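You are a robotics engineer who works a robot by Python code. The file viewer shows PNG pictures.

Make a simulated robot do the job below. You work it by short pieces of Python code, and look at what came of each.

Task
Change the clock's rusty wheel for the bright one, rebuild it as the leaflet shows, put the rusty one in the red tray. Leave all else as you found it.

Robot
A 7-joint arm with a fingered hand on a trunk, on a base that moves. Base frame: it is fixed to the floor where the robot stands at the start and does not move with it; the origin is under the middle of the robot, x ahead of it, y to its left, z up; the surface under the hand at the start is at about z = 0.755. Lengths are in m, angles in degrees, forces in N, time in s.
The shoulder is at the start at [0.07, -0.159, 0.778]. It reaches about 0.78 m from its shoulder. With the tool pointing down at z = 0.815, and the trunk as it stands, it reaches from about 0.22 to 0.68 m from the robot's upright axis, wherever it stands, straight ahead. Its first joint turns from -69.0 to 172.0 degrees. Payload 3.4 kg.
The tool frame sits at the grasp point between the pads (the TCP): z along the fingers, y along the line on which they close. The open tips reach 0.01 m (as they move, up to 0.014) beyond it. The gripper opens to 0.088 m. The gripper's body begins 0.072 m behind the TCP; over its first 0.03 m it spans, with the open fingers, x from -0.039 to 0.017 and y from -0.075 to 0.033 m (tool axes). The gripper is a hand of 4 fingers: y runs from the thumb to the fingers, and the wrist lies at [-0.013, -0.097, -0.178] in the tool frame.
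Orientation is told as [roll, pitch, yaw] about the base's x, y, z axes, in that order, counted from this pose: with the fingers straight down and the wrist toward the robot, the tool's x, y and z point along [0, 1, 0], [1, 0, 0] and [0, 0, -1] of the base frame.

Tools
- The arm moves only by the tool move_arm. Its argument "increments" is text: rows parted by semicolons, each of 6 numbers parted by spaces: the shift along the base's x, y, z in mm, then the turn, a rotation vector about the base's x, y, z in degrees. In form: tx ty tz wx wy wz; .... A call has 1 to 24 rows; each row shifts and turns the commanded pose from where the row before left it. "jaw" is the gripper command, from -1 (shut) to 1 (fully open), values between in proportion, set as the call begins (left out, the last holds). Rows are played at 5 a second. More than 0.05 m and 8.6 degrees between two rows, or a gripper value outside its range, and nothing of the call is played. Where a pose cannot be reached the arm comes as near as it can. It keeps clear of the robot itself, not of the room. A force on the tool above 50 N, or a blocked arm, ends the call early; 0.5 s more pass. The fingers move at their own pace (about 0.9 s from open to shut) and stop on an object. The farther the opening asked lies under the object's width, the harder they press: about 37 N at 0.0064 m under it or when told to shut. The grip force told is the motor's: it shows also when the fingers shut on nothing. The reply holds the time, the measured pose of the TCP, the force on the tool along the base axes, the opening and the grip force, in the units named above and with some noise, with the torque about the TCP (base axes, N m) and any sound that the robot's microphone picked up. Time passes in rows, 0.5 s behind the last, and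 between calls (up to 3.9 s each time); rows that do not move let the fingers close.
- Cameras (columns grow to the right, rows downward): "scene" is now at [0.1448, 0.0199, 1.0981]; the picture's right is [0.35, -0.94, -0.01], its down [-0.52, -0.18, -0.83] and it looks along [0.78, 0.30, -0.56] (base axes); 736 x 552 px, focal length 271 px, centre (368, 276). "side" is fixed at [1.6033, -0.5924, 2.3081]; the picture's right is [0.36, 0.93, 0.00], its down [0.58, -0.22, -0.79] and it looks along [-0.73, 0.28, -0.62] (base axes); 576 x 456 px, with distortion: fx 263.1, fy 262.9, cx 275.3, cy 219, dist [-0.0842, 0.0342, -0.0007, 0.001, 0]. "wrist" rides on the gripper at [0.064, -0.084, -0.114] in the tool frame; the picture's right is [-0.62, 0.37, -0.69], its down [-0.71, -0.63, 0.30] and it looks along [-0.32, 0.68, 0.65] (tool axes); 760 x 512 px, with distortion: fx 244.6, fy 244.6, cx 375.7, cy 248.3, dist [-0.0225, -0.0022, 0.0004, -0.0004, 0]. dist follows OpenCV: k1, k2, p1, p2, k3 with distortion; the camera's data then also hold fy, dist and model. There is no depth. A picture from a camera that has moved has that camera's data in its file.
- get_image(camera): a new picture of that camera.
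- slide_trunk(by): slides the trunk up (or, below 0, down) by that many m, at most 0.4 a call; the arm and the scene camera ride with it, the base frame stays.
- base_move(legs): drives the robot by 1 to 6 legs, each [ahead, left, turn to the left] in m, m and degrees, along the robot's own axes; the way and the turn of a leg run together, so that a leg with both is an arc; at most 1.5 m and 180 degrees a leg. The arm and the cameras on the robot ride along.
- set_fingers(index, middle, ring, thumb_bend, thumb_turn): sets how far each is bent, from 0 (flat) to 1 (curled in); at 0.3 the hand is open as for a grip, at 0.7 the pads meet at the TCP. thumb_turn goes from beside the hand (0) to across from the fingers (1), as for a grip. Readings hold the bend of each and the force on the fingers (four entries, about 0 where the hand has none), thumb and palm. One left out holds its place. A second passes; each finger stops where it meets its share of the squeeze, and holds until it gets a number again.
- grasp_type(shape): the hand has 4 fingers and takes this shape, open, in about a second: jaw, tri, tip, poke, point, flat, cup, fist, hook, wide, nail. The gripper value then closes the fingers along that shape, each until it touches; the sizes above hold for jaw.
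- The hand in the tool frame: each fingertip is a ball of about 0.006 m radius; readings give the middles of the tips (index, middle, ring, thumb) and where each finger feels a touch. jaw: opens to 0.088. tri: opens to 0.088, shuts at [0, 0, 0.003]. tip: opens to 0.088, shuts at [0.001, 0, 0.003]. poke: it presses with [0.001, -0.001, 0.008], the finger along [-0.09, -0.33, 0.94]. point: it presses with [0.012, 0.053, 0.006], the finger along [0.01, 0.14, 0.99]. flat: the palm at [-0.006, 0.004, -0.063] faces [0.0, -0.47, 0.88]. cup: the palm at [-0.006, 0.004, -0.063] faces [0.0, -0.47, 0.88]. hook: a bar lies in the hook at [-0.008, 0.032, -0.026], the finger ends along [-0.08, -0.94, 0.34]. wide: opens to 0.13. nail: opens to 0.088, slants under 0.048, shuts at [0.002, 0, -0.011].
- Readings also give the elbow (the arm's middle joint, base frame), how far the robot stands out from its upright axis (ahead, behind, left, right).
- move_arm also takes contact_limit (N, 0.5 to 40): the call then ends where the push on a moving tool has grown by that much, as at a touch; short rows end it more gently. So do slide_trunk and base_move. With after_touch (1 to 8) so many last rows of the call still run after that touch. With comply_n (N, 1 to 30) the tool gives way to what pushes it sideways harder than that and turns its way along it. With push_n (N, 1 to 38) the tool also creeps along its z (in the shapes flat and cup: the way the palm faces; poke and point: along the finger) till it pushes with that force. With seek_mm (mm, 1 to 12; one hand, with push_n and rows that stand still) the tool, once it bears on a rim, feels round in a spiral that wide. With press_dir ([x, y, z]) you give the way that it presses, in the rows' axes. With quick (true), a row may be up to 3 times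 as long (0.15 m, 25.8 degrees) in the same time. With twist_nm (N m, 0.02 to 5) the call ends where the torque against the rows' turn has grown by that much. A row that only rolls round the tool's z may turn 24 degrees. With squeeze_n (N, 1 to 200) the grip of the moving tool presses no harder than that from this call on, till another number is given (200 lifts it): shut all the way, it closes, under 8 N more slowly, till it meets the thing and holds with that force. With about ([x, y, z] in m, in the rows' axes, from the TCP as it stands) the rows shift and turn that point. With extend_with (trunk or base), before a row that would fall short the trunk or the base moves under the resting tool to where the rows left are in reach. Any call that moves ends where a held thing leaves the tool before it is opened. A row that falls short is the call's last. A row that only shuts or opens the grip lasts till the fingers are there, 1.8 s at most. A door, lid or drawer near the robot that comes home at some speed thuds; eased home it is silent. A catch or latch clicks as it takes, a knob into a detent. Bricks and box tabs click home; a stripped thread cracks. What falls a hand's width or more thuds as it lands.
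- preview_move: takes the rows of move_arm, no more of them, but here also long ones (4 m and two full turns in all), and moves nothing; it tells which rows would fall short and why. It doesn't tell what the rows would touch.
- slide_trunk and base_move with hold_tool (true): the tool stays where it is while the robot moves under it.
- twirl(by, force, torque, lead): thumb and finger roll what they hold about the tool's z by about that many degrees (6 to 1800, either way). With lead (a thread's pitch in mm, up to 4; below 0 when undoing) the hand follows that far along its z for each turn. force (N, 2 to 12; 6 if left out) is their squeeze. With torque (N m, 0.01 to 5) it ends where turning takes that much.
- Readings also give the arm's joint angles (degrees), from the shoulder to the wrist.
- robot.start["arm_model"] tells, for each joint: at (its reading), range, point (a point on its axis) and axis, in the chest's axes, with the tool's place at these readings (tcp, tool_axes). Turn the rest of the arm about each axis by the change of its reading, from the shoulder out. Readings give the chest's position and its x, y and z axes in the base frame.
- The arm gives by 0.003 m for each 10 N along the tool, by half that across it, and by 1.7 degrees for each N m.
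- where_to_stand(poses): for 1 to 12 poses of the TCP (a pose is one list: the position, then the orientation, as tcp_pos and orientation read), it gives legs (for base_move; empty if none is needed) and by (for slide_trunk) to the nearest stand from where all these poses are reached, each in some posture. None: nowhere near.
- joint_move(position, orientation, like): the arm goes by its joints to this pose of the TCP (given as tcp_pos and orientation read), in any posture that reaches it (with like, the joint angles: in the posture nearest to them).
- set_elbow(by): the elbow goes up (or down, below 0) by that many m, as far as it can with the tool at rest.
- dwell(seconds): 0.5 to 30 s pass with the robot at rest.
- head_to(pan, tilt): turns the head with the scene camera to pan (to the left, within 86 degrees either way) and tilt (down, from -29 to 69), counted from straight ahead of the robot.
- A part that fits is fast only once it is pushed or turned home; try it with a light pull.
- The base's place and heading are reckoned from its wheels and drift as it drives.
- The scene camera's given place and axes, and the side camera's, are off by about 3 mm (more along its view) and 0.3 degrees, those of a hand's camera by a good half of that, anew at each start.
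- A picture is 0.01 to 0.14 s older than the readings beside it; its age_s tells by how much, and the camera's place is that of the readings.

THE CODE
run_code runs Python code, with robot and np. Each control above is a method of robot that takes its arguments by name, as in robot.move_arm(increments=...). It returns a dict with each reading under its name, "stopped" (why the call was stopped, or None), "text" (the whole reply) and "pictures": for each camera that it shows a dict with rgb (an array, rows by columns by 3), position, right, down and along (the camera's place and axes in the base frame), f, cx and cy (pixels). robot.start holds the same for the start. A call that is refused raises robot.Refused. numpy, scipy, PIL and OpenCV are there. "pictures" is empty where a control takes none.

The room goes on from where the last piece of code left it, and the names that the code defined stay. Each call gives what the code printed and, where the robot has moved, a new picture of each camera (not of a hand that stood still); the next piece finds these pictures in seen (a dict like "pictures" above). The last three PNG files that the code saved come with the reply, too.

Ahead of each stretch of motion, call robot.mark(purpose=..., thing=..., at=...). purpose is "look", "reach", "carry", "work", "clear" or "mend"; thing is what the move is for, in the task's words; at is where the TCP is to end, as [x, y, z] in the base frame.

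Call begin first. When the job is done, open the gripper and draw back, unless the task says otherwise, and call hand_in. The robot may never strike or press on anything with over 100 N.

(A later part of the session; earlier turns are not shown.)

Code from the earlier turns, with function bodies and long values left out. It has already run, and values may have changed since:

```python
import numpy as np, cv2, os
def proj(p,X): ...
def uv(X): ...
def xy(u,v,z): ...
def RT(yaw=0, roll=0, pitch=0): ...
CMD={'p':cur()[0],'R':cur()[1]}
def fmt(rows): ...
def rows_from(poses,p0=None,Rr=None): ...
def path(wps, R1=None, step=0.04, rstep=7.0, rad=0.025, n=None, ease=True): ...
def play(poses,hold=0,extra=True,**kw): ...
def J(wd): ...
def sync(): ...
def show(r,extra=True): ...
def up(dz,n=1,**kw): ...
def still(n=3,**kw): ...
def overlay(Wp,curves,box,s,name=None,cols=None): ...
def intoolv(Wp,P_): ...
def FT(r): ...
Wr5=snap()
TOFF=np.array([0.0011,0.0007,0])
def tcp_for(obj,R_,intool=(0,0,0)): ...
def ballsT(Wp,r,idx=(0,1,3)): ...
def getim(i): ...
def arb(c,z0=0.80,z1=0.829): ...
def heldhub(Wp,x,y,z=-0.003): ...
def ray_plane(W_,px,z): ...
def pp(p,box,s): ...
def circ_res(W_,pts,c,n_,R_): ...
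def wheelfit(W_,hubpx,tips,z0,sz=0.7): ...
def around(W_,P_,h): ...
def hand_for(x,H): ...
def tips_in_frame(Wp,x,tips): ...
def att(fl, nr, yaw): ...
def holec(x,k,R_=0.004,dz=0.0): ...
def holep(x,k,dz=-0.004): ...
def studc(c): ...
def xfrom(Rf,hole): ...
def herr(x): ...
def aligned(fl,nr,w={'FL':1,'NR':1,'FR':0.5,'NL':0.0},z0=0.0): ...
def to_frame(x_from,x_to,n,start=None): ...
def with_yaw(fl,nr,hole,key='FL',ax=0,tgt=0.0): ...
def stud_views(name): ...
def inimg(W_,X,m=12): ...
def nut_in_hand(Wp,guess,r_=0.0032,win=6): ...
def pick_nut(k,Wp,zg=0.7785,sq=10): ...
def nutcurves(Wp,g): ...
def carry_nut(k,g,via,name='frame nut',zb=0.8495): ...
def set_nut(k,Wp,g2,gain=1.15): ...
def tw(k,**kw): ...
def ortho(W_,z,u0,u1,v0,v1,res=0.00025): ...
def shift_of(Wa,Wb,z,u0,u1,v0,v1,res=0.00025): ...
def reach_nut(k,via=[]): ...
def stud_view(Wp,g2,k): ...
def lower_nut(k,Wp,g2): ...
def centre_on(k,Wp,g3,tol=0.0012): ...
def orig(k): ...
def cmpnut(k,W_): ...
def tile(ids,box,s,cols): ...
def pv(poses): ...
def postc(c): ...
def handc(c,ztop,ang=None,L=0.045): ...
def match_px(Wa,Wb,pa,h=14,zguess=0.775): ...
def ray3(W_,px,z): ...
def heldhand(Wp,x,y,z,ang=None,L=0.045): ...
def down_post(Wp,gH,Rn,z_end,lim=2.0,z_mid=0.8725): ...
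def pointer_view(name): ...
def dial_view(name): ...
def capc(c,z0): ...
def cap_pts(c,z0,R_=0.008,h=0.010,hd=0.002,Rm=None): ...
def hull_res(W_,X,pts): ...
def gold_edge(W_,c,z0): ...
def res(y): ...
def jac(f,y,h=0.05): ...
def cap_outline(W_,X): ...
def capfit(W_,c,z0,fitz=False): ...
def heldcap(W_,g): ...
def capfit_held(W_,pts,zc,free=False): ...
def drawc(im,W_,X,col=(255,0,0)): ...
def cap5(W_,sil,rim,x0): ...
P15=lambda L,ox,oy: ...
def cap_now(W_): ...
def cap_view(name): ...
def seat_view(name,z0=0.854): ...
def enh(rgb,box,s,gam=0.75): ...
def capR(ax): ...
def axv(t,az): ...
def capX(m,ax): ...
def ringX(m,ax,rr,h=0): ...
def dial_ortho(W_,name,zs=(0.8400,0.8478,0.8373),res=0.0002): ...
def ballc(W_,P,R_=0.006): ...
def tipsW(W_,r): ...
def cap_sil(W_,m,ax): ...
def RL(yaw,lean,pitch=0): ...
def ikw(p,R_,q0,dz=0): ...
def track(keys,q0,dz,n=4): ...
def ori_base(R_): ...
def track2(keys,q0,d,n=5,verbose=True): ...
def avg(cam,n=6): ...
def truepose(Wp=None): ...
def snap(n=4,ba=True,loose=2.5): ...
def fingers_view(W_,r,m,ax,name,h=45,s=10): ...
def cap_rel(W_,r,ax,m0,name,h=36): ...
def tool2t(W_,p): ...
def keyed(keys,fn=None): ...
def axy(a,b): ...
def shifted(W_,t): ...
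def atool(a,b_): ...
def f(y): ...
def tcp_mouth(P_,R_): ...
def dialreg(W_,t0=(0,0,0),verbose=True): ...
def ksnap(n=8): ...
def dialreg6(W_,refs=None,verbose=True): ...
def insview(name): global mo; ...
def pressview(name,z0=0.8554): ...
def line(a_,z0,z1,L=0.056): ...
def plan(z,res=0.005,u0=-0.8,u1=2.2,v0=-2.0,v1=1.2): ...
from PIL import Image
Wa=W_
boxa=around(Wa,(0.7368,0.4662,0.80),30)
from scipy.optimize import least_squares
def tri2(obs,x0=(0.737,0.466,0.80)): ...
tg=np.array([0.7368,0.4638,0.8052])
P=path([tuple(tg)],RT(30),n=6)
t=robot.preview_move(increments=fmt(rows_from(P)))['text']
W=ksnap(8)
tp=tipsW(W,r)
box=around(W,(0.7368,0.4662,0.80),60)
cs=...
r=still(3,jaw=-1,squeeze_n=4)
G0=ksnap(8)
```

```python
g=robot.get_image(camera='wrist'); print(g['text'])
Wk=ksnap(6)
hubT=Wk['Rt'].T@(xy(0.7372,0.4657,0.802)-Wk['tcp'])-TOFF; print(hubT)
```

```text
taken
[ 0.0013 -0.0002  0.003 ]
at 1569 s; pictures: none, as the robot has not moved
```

```python
r=still(3,jaw=-1,squeeze_n=7); FT(r)
G0=ksnap(8); t0=r['clock']
overlay(G0,[],box,8,'w1.png'); print(r['bend'])
```

```text
t 1570.1 uvz [0.738  0.4633 0.8053] ori [-0.45 -0.27 30.  ] F [ 0.37 -1.03 -0.7 ] T [0.027 0.042 0.02 ] w 0.0157 gf 3.2 stop None
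   cmd [0.7368 0.4638 0.8052] tips [[0.0072, 0.0148, 0.0027], [-0.0066, 0.0069, 0.0024], [-0.0208, -0.0045, -0.0502], [0.0, -0.0134, 0.0014]] ff [0.0, 1.3, 0.0, 0.0, 1.3, 0.0] q [105.4, 5.3, 71.4, 38.9, -69.3, -54.4, 2.7]
   > mean force: [0.11, -0.46, 0.28]
   > touch: [-, [-0.0054, 0.0026, 0.0023], -, [0.003, -0.0086, 0.003]]
   F uvz [ 0.26 -0.4   0.28] T uvz [0.027 0.042 0.02 ] w 0.0157 ff [0.0, 1.3, 0.0, 0.0, 1.3, 0.0] tips [[0.0072, 0.0148, 0.0027], [0.0, -0.0134, 0.0014]] touch [None, [-0.0054, 0.0026, 0.0023], None, [0.003, -0.0086, 0.003]] None
[0.62, 0.69, 0.99, 0.62, 1.0]
at 1570 s; pictures: scene, wrist, side, w1.png
```

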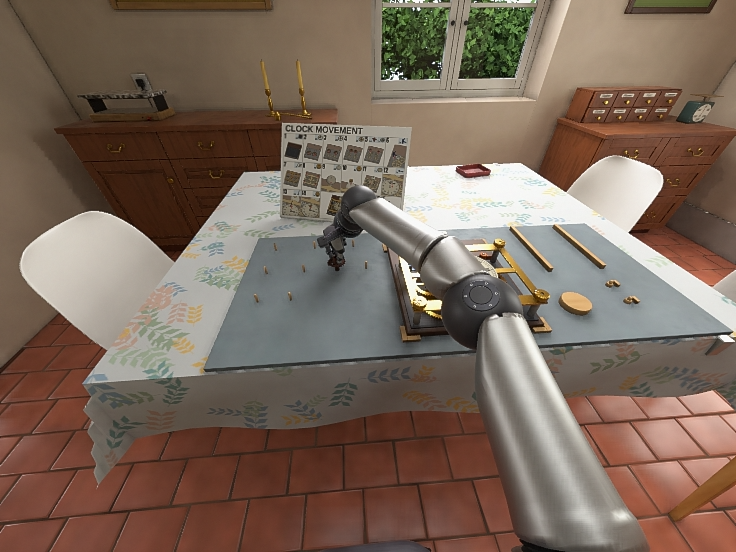

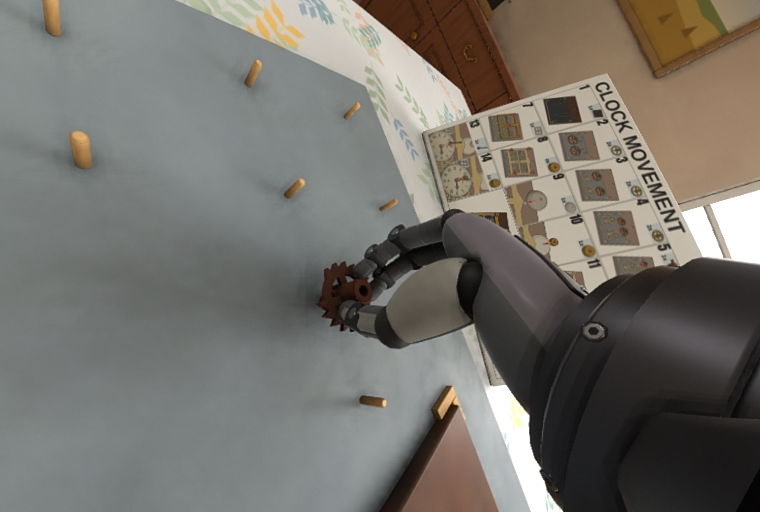

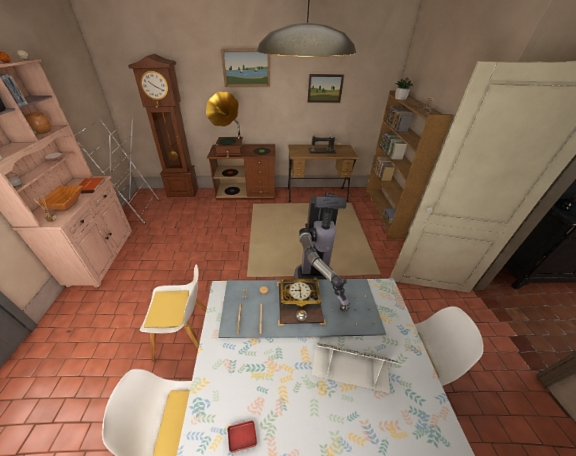

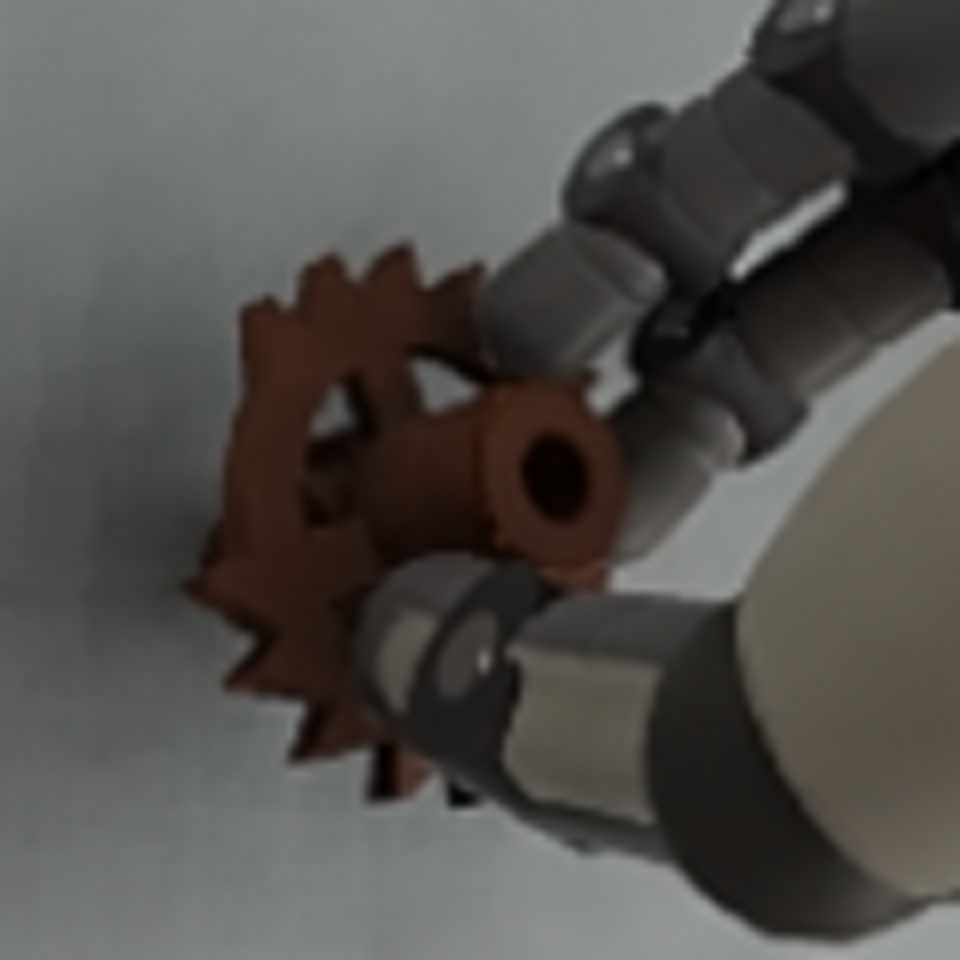

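```python
r=robot.set_fingers(index=0.70); show(r); FT(r); print(r['bend'])
G0=ksnap(8); t0=r['clock']
overlay(G0,[],box,8,'w1.png');
```

```text
t 1571.0 uvz [0.738  0.4633 0.8054] ori [-0.44 -0.26 30.  ] F [-0.14 -0.79  2.2 ] T [ 0.019  0.007 -0.02 ] w 0.0102 gf 1.5 stop None
   cmd [0.7368 0.4638 0.8052] tips [[0.0056, 0.0115, 0.0036], [-0.0066, 0.0069, 0.0024], [-0.0208, -0.0045, -0.0502], [0.0004, -0.0133, 0.0017]] ff [0.2, 1.1, 0.1, 0.1, 1.7, 0.0] q [105.4, 5.3, 71.4, 38.9, -69.3, -54.4, 2.7]
   > mean force: [-0.13, -0.71, 0.53]
   > touch: [-, [-0.0039, 0.0025, 0.0031], -, [0.0034, -0.0105, 0.005]]
   F uvz [ 0.12 -0.71  0.53] T uvz [ 0.019  0.007 -0.02 ] w 0.0102 ff [0.2, 1.1, 0.1, 0.1, 1.7, 0.0] tips [[0.0056, 0.0115, 0.0036], [0.0004, -0.0133, 0.0017]] touch [None, [-0.0039, 0.0025, 0.0031], None, [0.0034, -0.0105, 0.005]] None
[0.66, 0.7, 0.99, 0.63, 1.0]
at 1571 s; pictures: scene, wrist, side, w1.png
```

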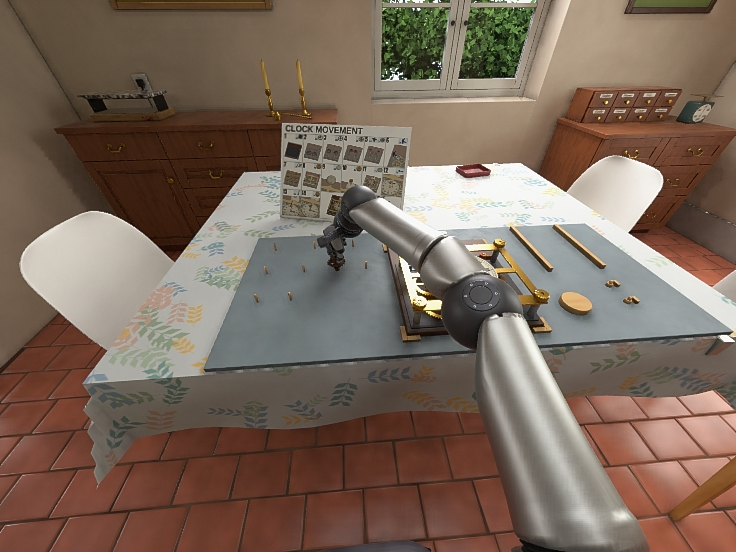

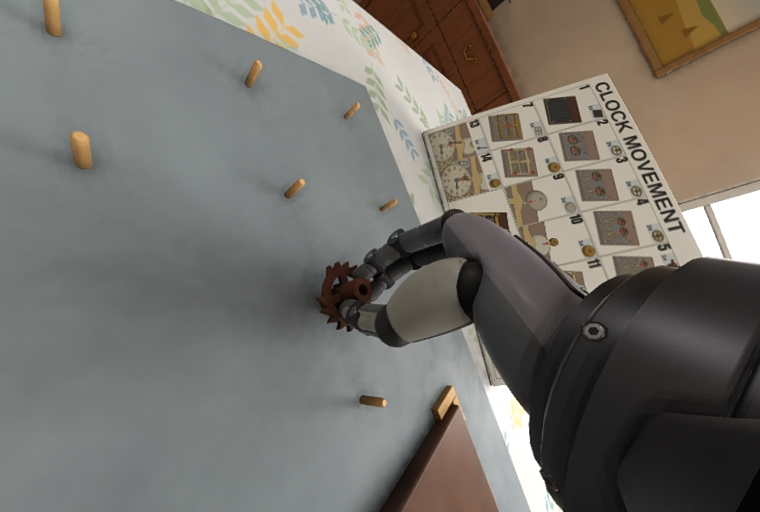

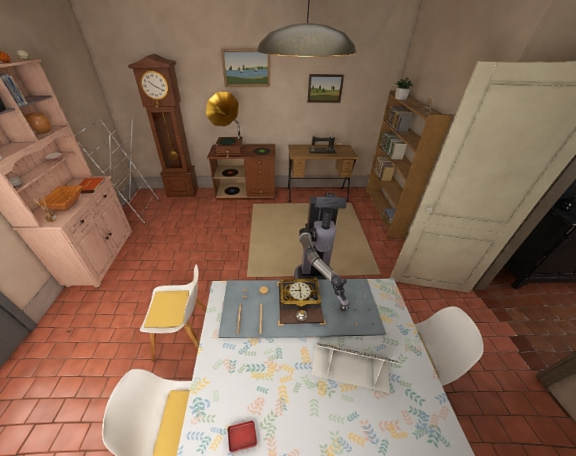

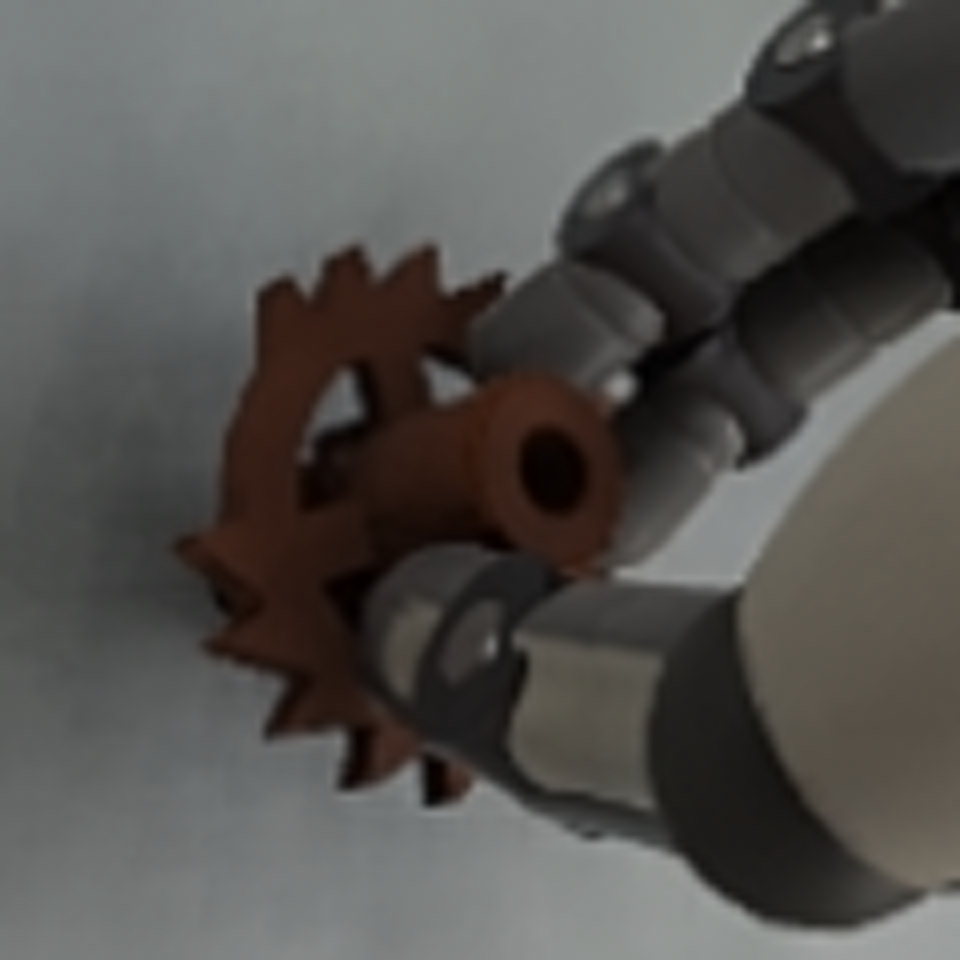

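```python
robot.mark(purpose='carry',thing='rusty wheel',at=list(xy(0.7368,0.4638,0.90)))
r=up(0.014,3); FT(r); print(r['bend'])
G1=ksnap(8); t1=r['clock']
overlay(G1,[],box,8,'w1.png');
def holec(Wp,guess,h=7):
    x0,y0=int(round(guess[0]))-h,int(round(guess[1]))-h
    g=Wp['rgb'][y0:y0+2*h+1,x0:x0+2*h+1].astype(float)[...,0]
    lo=g.min(); hi=np.percentile(g,70); w=np.clip((lo+hi)/2-g,0,None)
    from scipy import ndimage as ni
    lab,n=ni.label(w>0); k=lab[np.unravel_index(np.argmin(ni.gaussian_filter(g,1)),g.shape)]; w=w*(lab==k)
    yy,xx=np.mgrid[:2*h+1,:2*h+1]; return np.array([(w*xx).sum()/w.sum()+x0,(w*yy).sum()/w.sum()+y0])
g0=pp((552,468),box,8)
print(box,holec(G0,g0),holec(G1,g0))
```

```text
t 1572.4 uvz [0.7376 0.4638 0.8201] ori [-0.44 -0.24 29.91] F [ 0.22 -0.03 -0.2 ] T [-0.028 -0.01   0.   ] w 0.0036 gf 0.0 stop stopped in row 3: the held thing left the tool; the commanded pose is now the measured one
   cmd [0.7368 0.4638 0.8192] tips [[0.0045, 0.0059, 0.0028], [-0.0066, 0.0049, 0.0021], [-0.0208, -0.0045, -0.0502], [-0.0003, -0.0124, 0.0016]] ff [0.1, 0.0, 0.1, 0.0, 0.0, 0.0] q [106.3, 4.1, 71.9, 36.1, -68.1, -56.3, 1.1]
   > stopped in row 3: the held thing left the tool; the commanded pose is now the measured one
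   F uvz [ 0.22 -0.03 -0.2 ] T uvz [-0.028 -0.01   0.   ] w 0.0036 ff [0.1, 0.0, 0.1, 0.0, 0.0, 0.0] tips [[0.0045, 0.0059, 0.0028], [-0.0003, -0.0124, 0.0016]] touch None stopped in row 3: the held thing left the tool; the commanded pose is now the measured one
[0.7, 0.71, 0.99, 0.64, 1.0]
(294, 231, 414, 351) [362.6186 289.6115] [366.1132 291.0491]
at 1572 s; pictures: scene, wrist, side, w1.png
```

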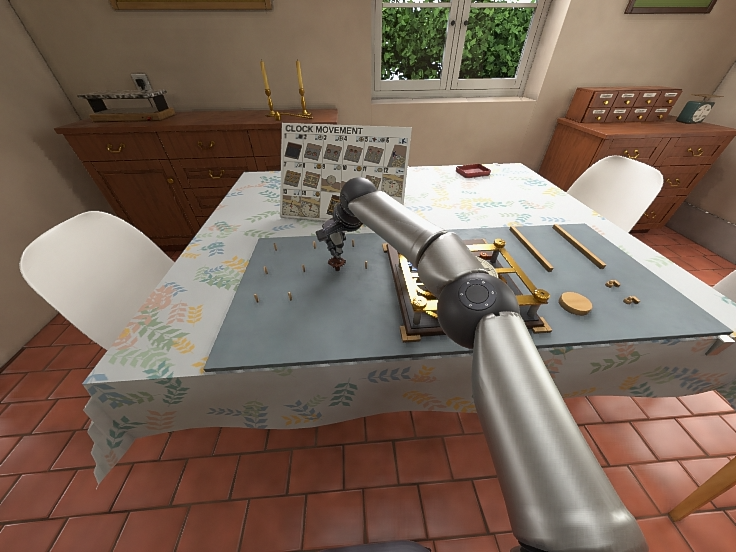

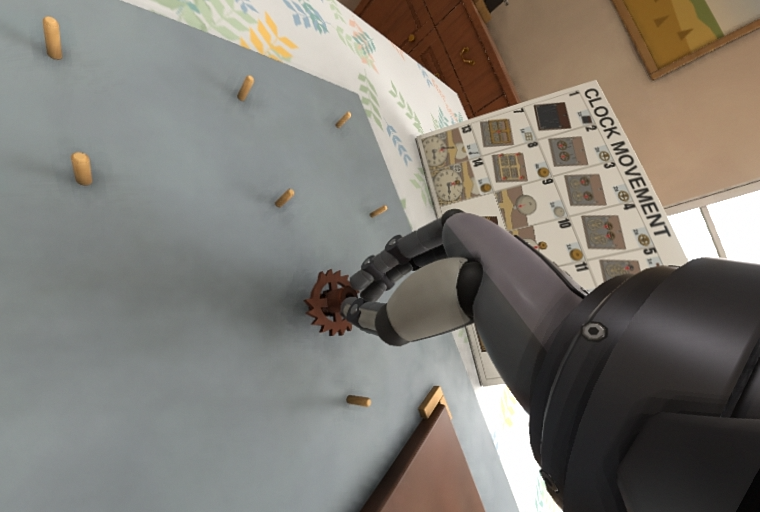

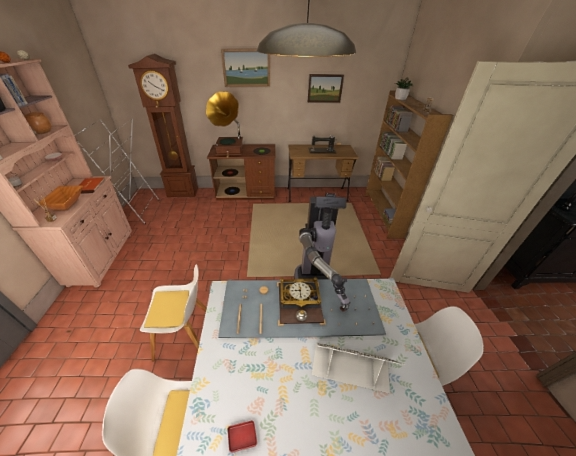

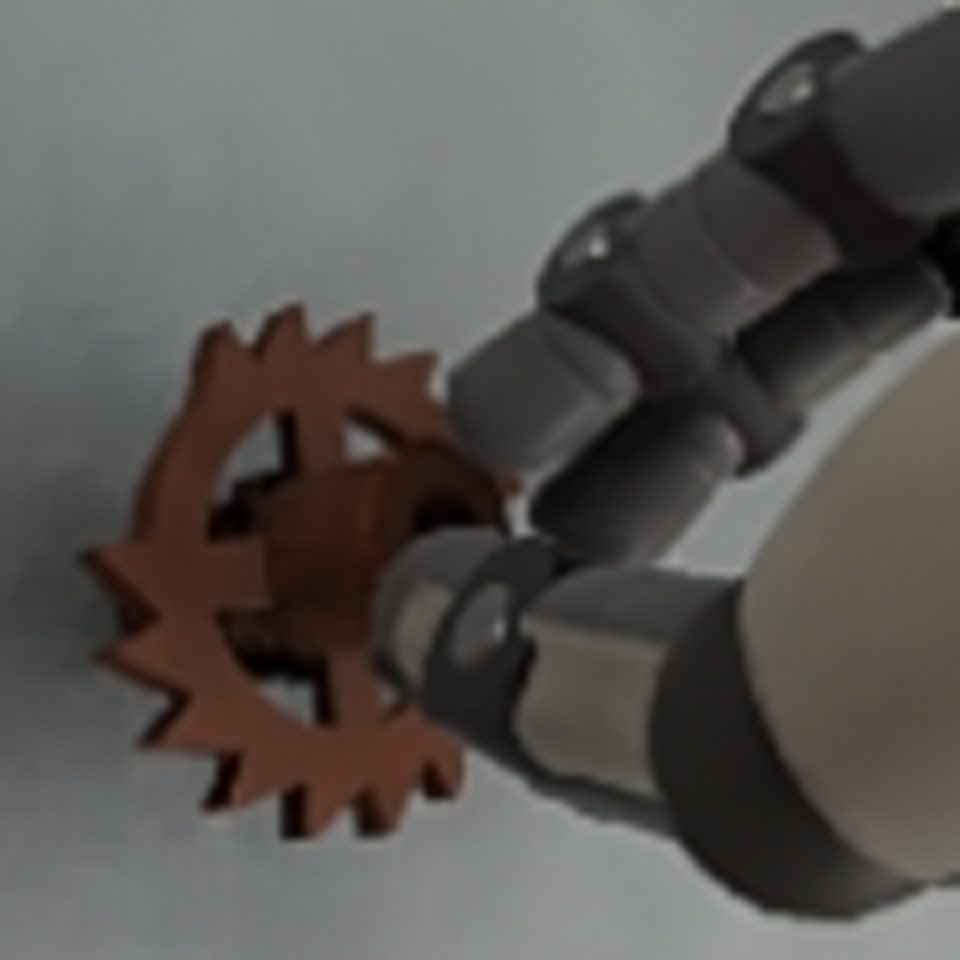

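```python
def toolplane(Wp,x,y0=-0.06,y1=0.07,z0=-0.08,z1=0.045,res=0.00015):
    ys=np.arange(y0,y1,res); zs=np.arange(z0,z1,res); Y_,Z_=np.meshgrid(ys,zs)
    Pt=np.stack([np.full_like(Y_,x),Y_,Z_],-1).reshape(-1,3)+TOFF
    Xw=Wp['tcp']+Pt@Wp['Rt'].T
    q=proj(Wp,Xw).reshape(Y_.shape+(2,)).astype(np.float32)
    im=cv2.remap((255*np.clip(Wp['rgb']/255,0,1)**0.6).astype(np.uint8),q[...,0],q[...,1],cv2.INTER_CUBIC)
    for g in np.arange(-0.08,0.08,0.01):
        X_=int((g-y0)/res); Yp=int((g-z0)/res)
        cv2.line(im,(X_,0),(X_,im.shape[0]),(0,255,255),1); cv2.line(im,(0,Yp),(im.shape[1],Yp),(0,255,255),1)
        cv2.putText(im,'%d'%round(g*1000),(X_+2,12),0,0.45,(255,255,0)); cv2.putText(im,'%d'%round(g*1000),(2,Yp-2),0,0.45,(255,255,0))
    return im
Image.fromarray(np.hstack([toolplane(W,0.007),toolplane(W,0.0)])).save('w1.png')
Image.fromarray(np.hstack([toolplane(Wa if 'tcp' in Wa else G1,0.002),toolplane(G1,0.002)])).save('w2.png')
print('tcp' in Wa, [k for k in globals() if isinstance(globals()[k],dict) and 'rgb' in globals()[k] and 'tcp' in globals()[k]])
```

```text
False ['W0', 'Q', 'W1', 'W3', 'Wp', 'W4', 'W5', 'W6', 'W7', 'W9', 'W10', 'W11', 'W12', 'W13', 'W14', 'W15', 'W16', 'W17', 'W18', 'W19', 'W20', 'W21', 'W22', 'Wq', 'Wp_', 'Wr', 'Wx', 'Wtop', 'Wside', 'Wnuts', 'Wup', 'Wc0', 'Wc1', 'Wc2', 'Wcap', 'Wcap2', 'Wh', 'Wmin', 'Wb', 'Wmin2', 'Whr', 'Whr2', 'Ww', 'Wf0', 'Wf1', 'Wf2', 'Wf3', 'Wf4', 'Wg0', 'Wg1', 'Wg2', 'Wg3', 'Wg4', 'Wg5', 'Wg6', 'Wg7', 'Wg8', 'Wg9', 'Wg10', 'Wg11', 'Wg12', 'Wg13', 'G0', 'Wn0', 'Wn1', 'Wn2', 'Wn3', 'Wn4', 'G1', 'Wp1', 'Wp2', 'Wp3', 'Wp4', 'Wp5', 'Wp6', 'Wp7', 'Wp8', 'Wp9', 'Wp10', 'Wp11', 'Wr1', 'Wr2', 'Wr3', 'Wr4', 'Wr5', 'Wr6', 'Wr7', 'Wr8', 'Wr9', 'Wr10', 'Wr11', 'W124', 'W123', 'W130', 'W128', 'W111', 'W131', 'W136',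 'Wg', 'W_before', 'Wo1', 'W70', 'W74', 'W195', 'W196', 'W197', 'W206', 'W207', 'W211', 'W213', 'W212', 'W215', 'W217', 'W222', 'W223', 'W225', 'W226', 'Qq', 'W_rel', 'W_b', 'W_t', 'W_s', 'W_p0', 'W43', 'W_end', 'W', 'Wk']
at 1572 s; pictures: w1.png, w2.png
```

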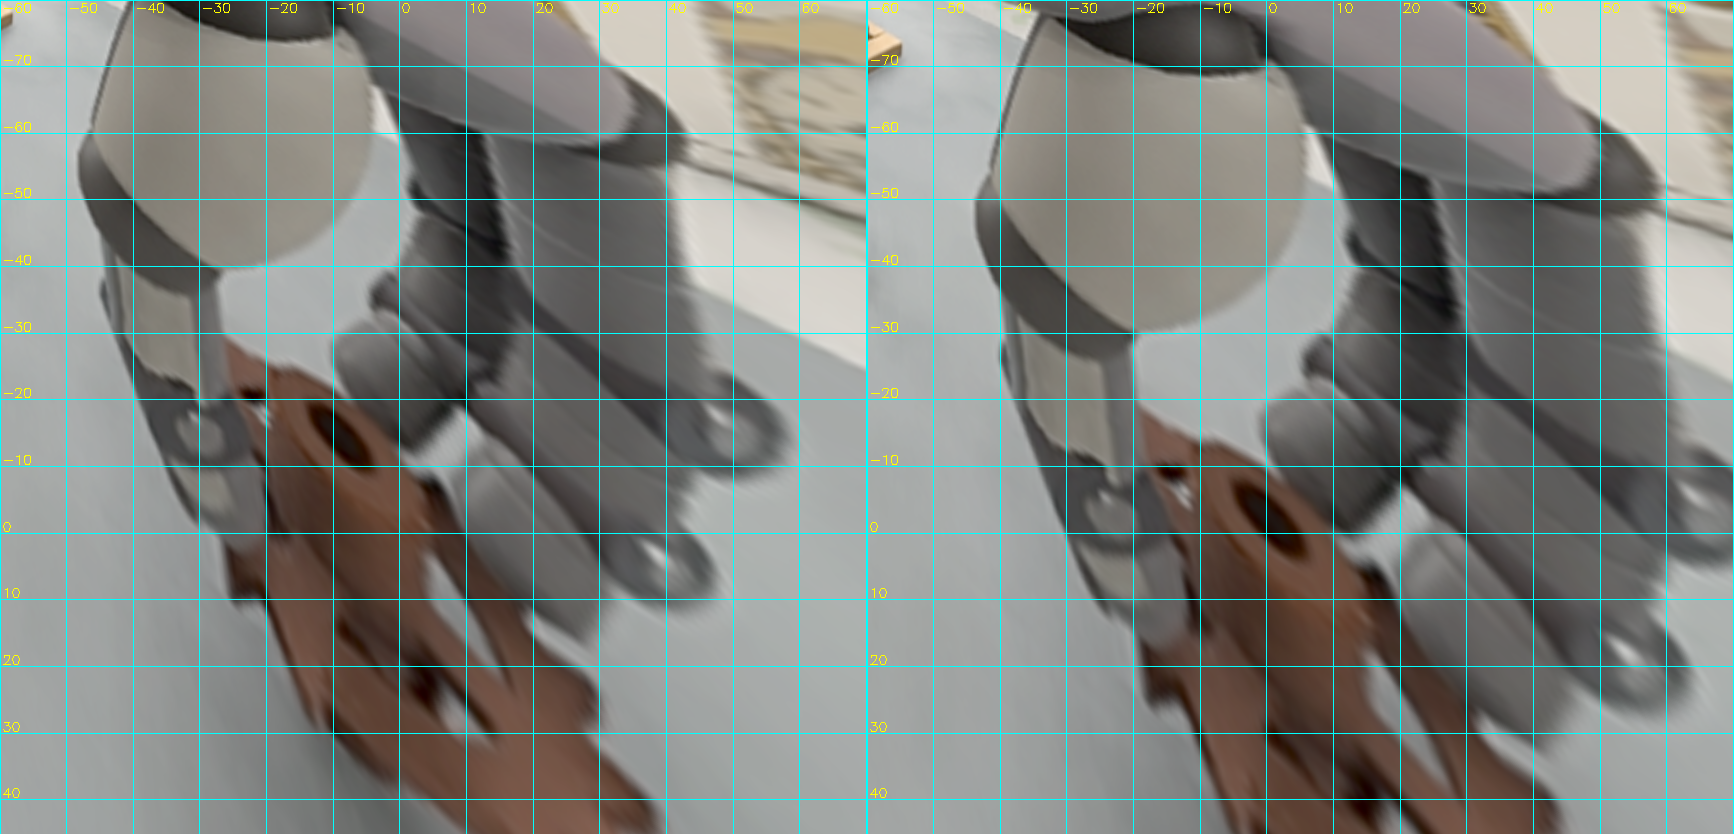

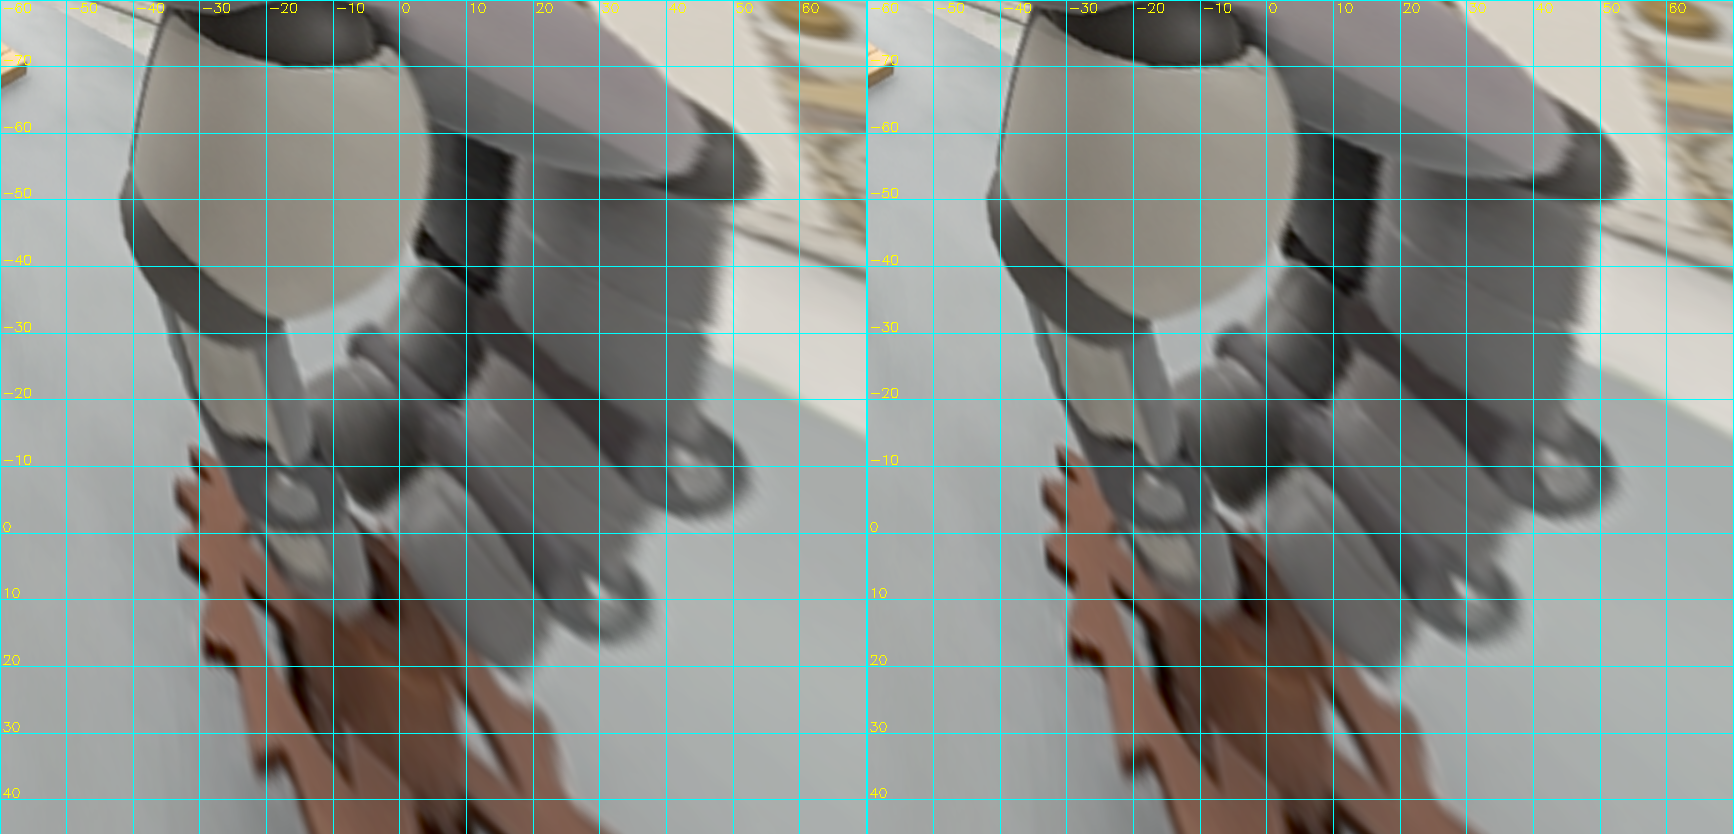

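```python
print(Wr5.keys())
names=['Wr%d'%i for i in range(1,12)]
ims=[]
for n_ in names:
    w=globals()[n_]; im=enh(w['rgb'],(294,231,414,351),4); im=np.ascontiguousarray(im)
    cv2.putText(im,n_+' '+str(np.round(uv(w['tcp']),3)),(4,16),0,0.55,(255,255,0),1); ims.append(im)
ims.append(np.zeros_like(ims[0]))
Image.fromarray(np.vstack([np.hstack(ims[i:i+4]) for i in (0,4,8)])).save('w1.png')
```

```text
dict_keys(['position', 'right', 'down', 'along', 'f', 'cx', 'cy', 'fy', 'dist', 'model', 'age_s', 'rgb', 'sd', 'c0', 'R0', 'id', 'eps', 'epoch', 'cmd', 'fit', 'kp', 'ks', 'de', 'tcp', 'Rt', 'un'])
at 1572 s; pictures: w1.png
```

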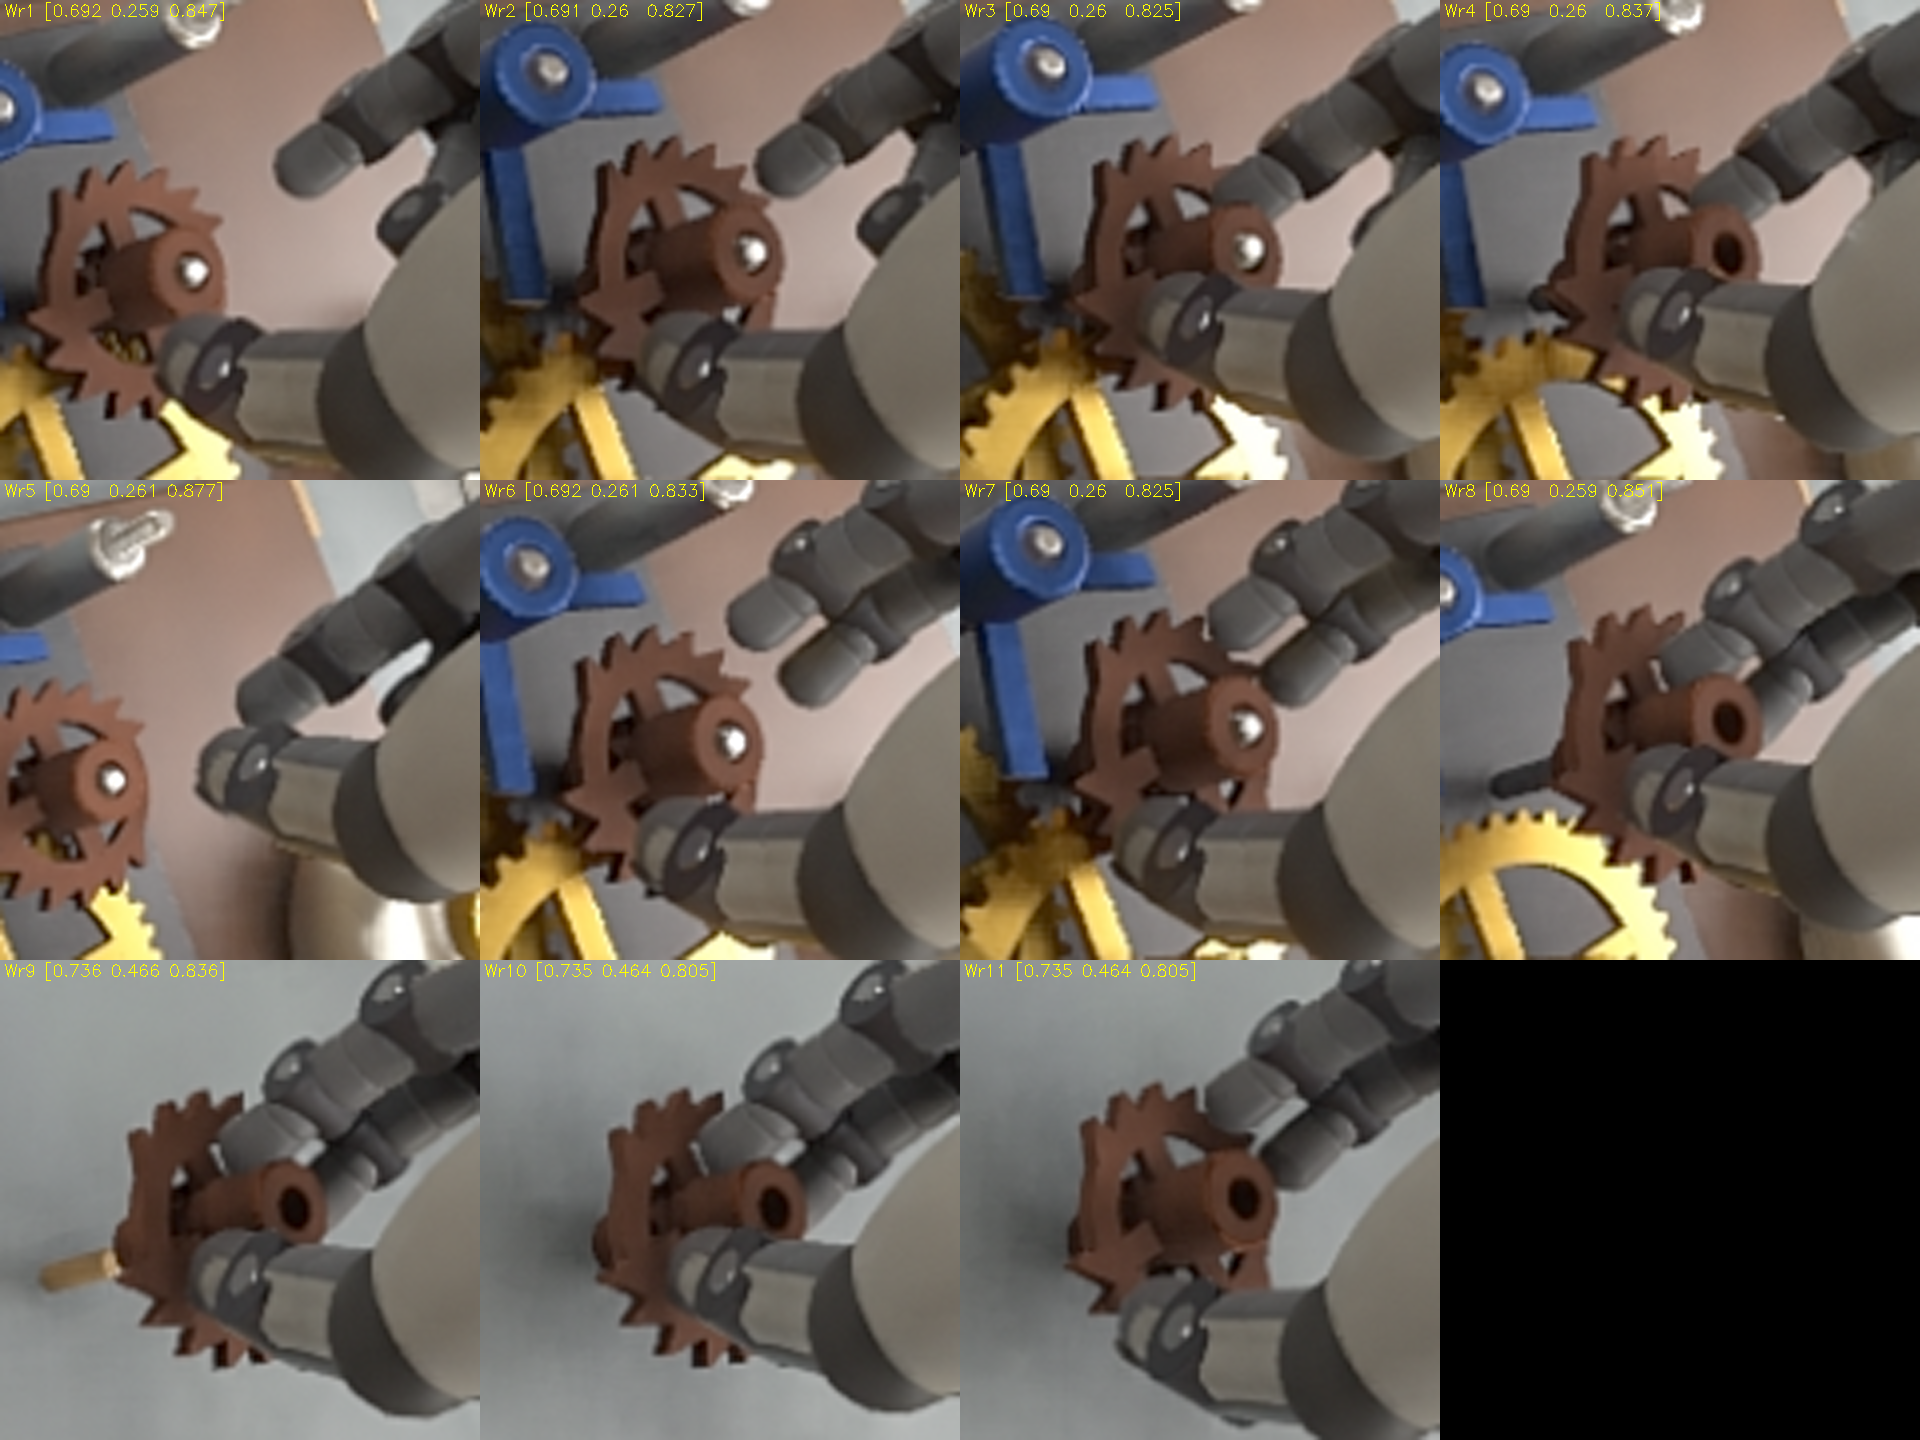

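```python
tg=tcp_for((0.7365,0.4657,0.7935),RT(30),(-0.006,0.002,-0.0105)); print(tg)
robot.mark(purpose='mend',thing='rusty wheel',at=list(xy(*tg)))
r=robot.grasp_type(shape='jaw'); show(r); sync()
P=path([tuple(tg)],RT(30),n=5)
t=robot.preview_move(increments=fmt(rows_from(P)))['text']; print(t[:100])
if t.startswith('every'):
    r=play(P,jaw=J(0.066),contact_limit=4)
W=ksnap(8)
tp=tipsW(W,r); print(np.round(tp,4))
box=(270,190,450,370)
cs=[np.array([xy(0.7365+0.023*np.cos(a),0.4657+0.023*np.sin(a),0.7935) for a in np.linspace(0,2*np.pi,60)])]+[ballc(W,xy(*tp[i])) for i in (0,1,2,3)]
overlay(W,cs,box,6,'w1.png'); print(intoolv(W,(0.7365,0.4657,0.7935))-TOFF, uv(np.array(r['elbow'])))
```

```text
[0.7317 0.4686 0.783 ]
t 1573.3 uvz [0.7376 0.4636 0.8199] ori [-0.43 -0.23 29.9 ] F [-0.11 -0.57  0.3 ] T [-0.026  0.012 -0.01 ] w 0.0827 gf 0.0 stop None
   cmd [0.7376 0.4638 0.8201] tips [[0.0045, 0.0467, 0.0026], [-0.0094, 0.0477, 0.0042], [-0.0229, 0.0451, 0.0009], [0.0002, -0.0491, 0.0016]] ff [0.1, 0.0, 0.0, 0.0, 0.1, 0.0] q [106.3, 4.1, 71.9, 36.1, -68.1, -56.3, 1.1]
every row is in reach
fingertips at the last pose, as now bent (base frame): [[0.89, 0.209, 0.779], 
t 1576.2 uvz [0.7322 0.4679 0.7835] ori [-0.14  0.35 29.88] F [-0.5  -0.39 -0.2 ] T [-0.022  0.003  0.01 ] w 0.0647 gf 0.0 stop None
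   cmd [0.7317 0.4686 0.783 ] tips [[0.0046, 0.039, 0.0031], [-0.0088, 0.0391, 0.0027], [-0.0231, 0.0406, 0.0001], [0.0003, -0.039, 0.0021]] ff [0.0, 0.1, 0.0, 0.0, 0.0, 0.0] q [104.7, 6.2, 68.9, 42.8, -69.2, -51.4, 5.4]
[[0.7637 0.4926 0.7802]
 [0.7705 0.4811 0.7806]
 [0.7789 0.4694 0.7832]
 [0.6982 0.45   0.7817]]
[-0.0052  0.0019 -0.01  ] [0.3943 0.2699 0.9603]
at 1576 s; pictures: scene, wrist, side, w1.png
```

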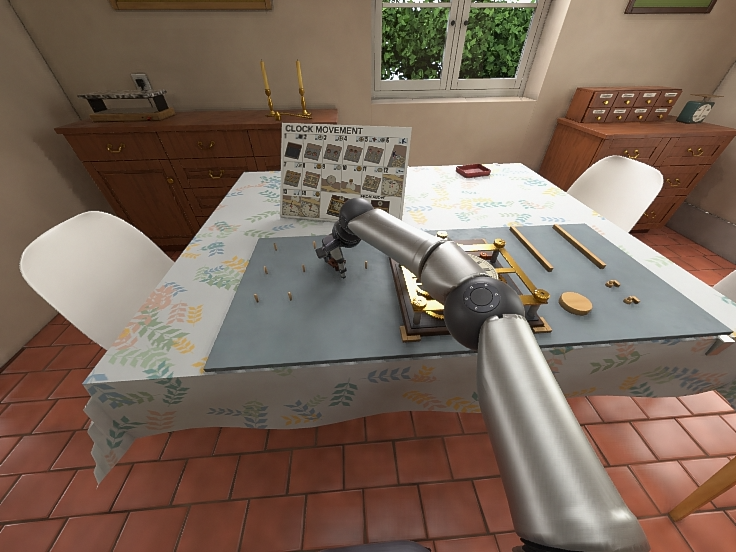

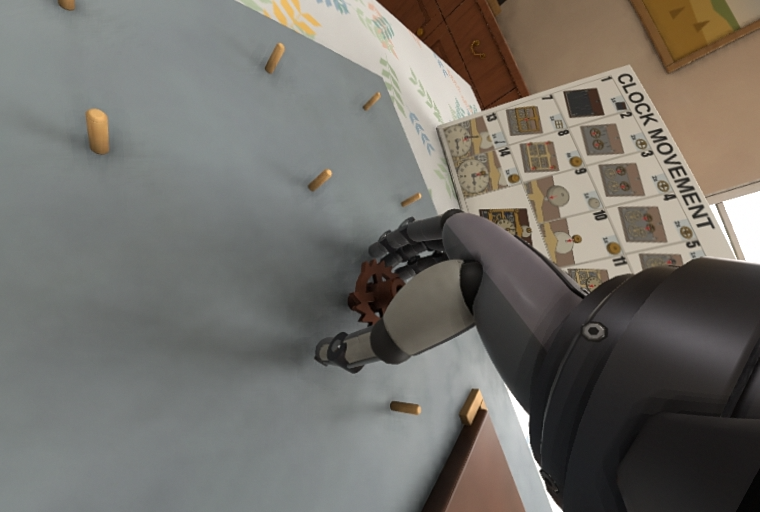

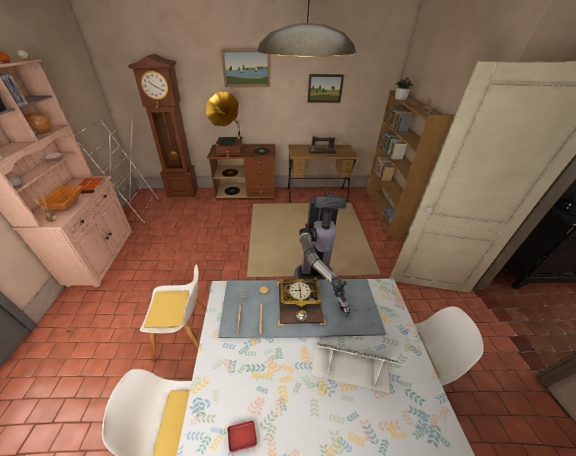

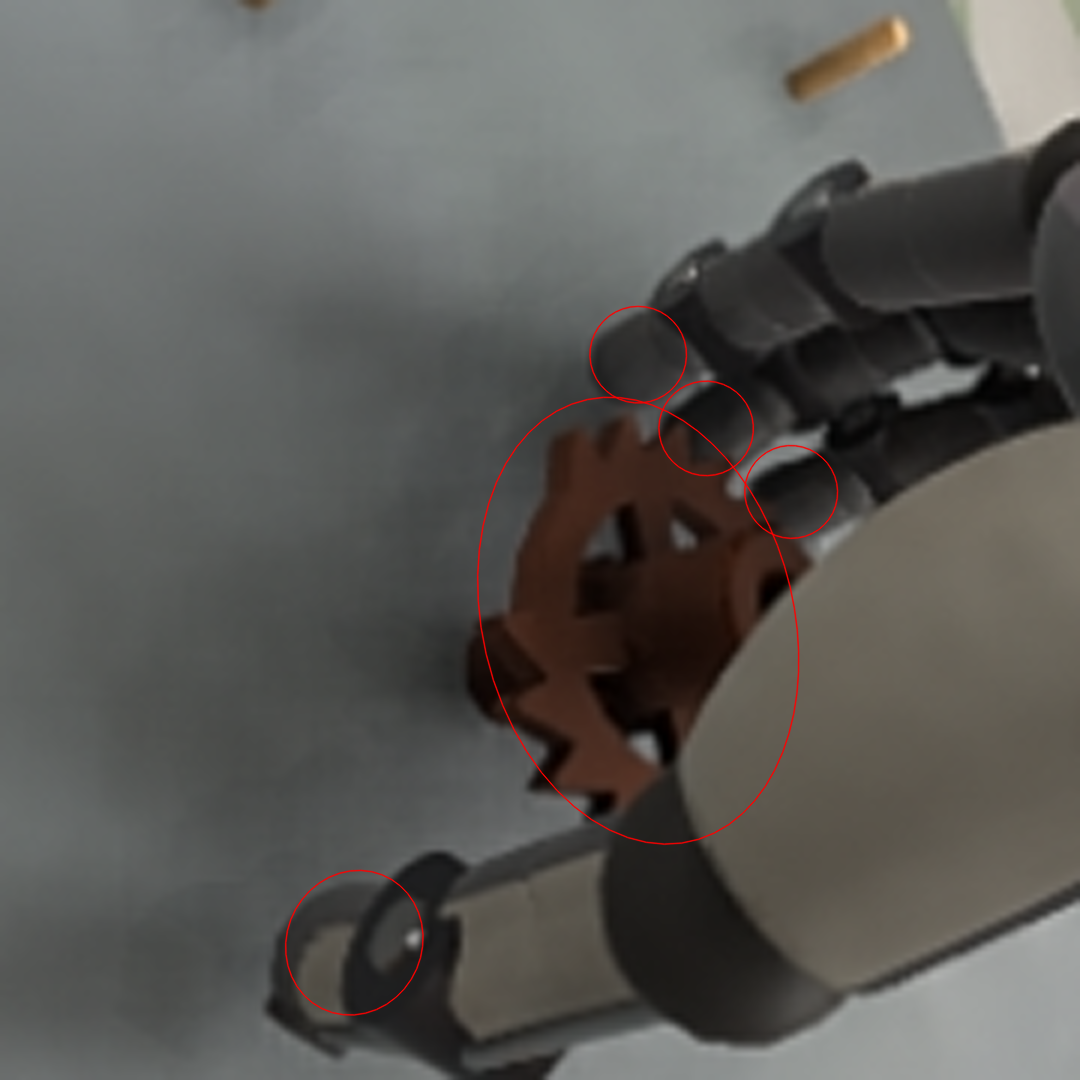

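```python
r=still(4,jaw=-1,squeeze_n=8); FT(r); print(r['bend'])
G0=ksnap(8); t0=r['clock']
overlay(G0,[],box,6,'w1.png');
```

```text
t 1578.8 uvz [0.732  0.4676 0.7837] ori [-0.14  0.34 29.88] F [ 0.56  0.52 -0.9 ] T [-0.009 -0.003 -0.04 ] w 0.0217 gf 6.8 stop None
   cmd [0.7317 0.4686 0.783 ] tips [[0.0053, 0.0153, 0.0028], [-0.0103, 0.0134, 0.0027], [-0.0228, 0.0102, -0.0004], [0.0018, -0.0189, 0.0021]] ff [3.1, 1.3, 0.8, 0.0, 5.1, 0.0] q [104.8, 6.4, 68.8, 43.0, -69.3, -51.4, 5.5]
   > mean force: [0.09, 0.0, -0.07]
   > touch: [[0.0042, 0.0203, -0.0099], [-0.01, 0.0222, -0.0117], [-0.0225, 0.0162, -0.0113], [0.0, -0.0188, -0.0106]]
   F uvz [ 0.08  0.03 -0.07] T uvz [-0.009 -0.003 -0.04 ] w 0.0217 ff [3.1, 1.3, 0.8, 0.0, 5.1, 0.0] tips [[0.0053, 0.0153, 0.0028], [0.0018, -0.0189, 0.0021]] touch [[0.0042, 0.0203, -0.0099], [-0.01, 0.0222, -0.0117], [-0.0225, 0.0162, -0.0113], [0.0, -0.0188, -0.0106]] None
[0.62, 0.64, 0.67, 0.59, 1.0]
at 1579 s; pictures: scene, wrist, side, w1.png
```

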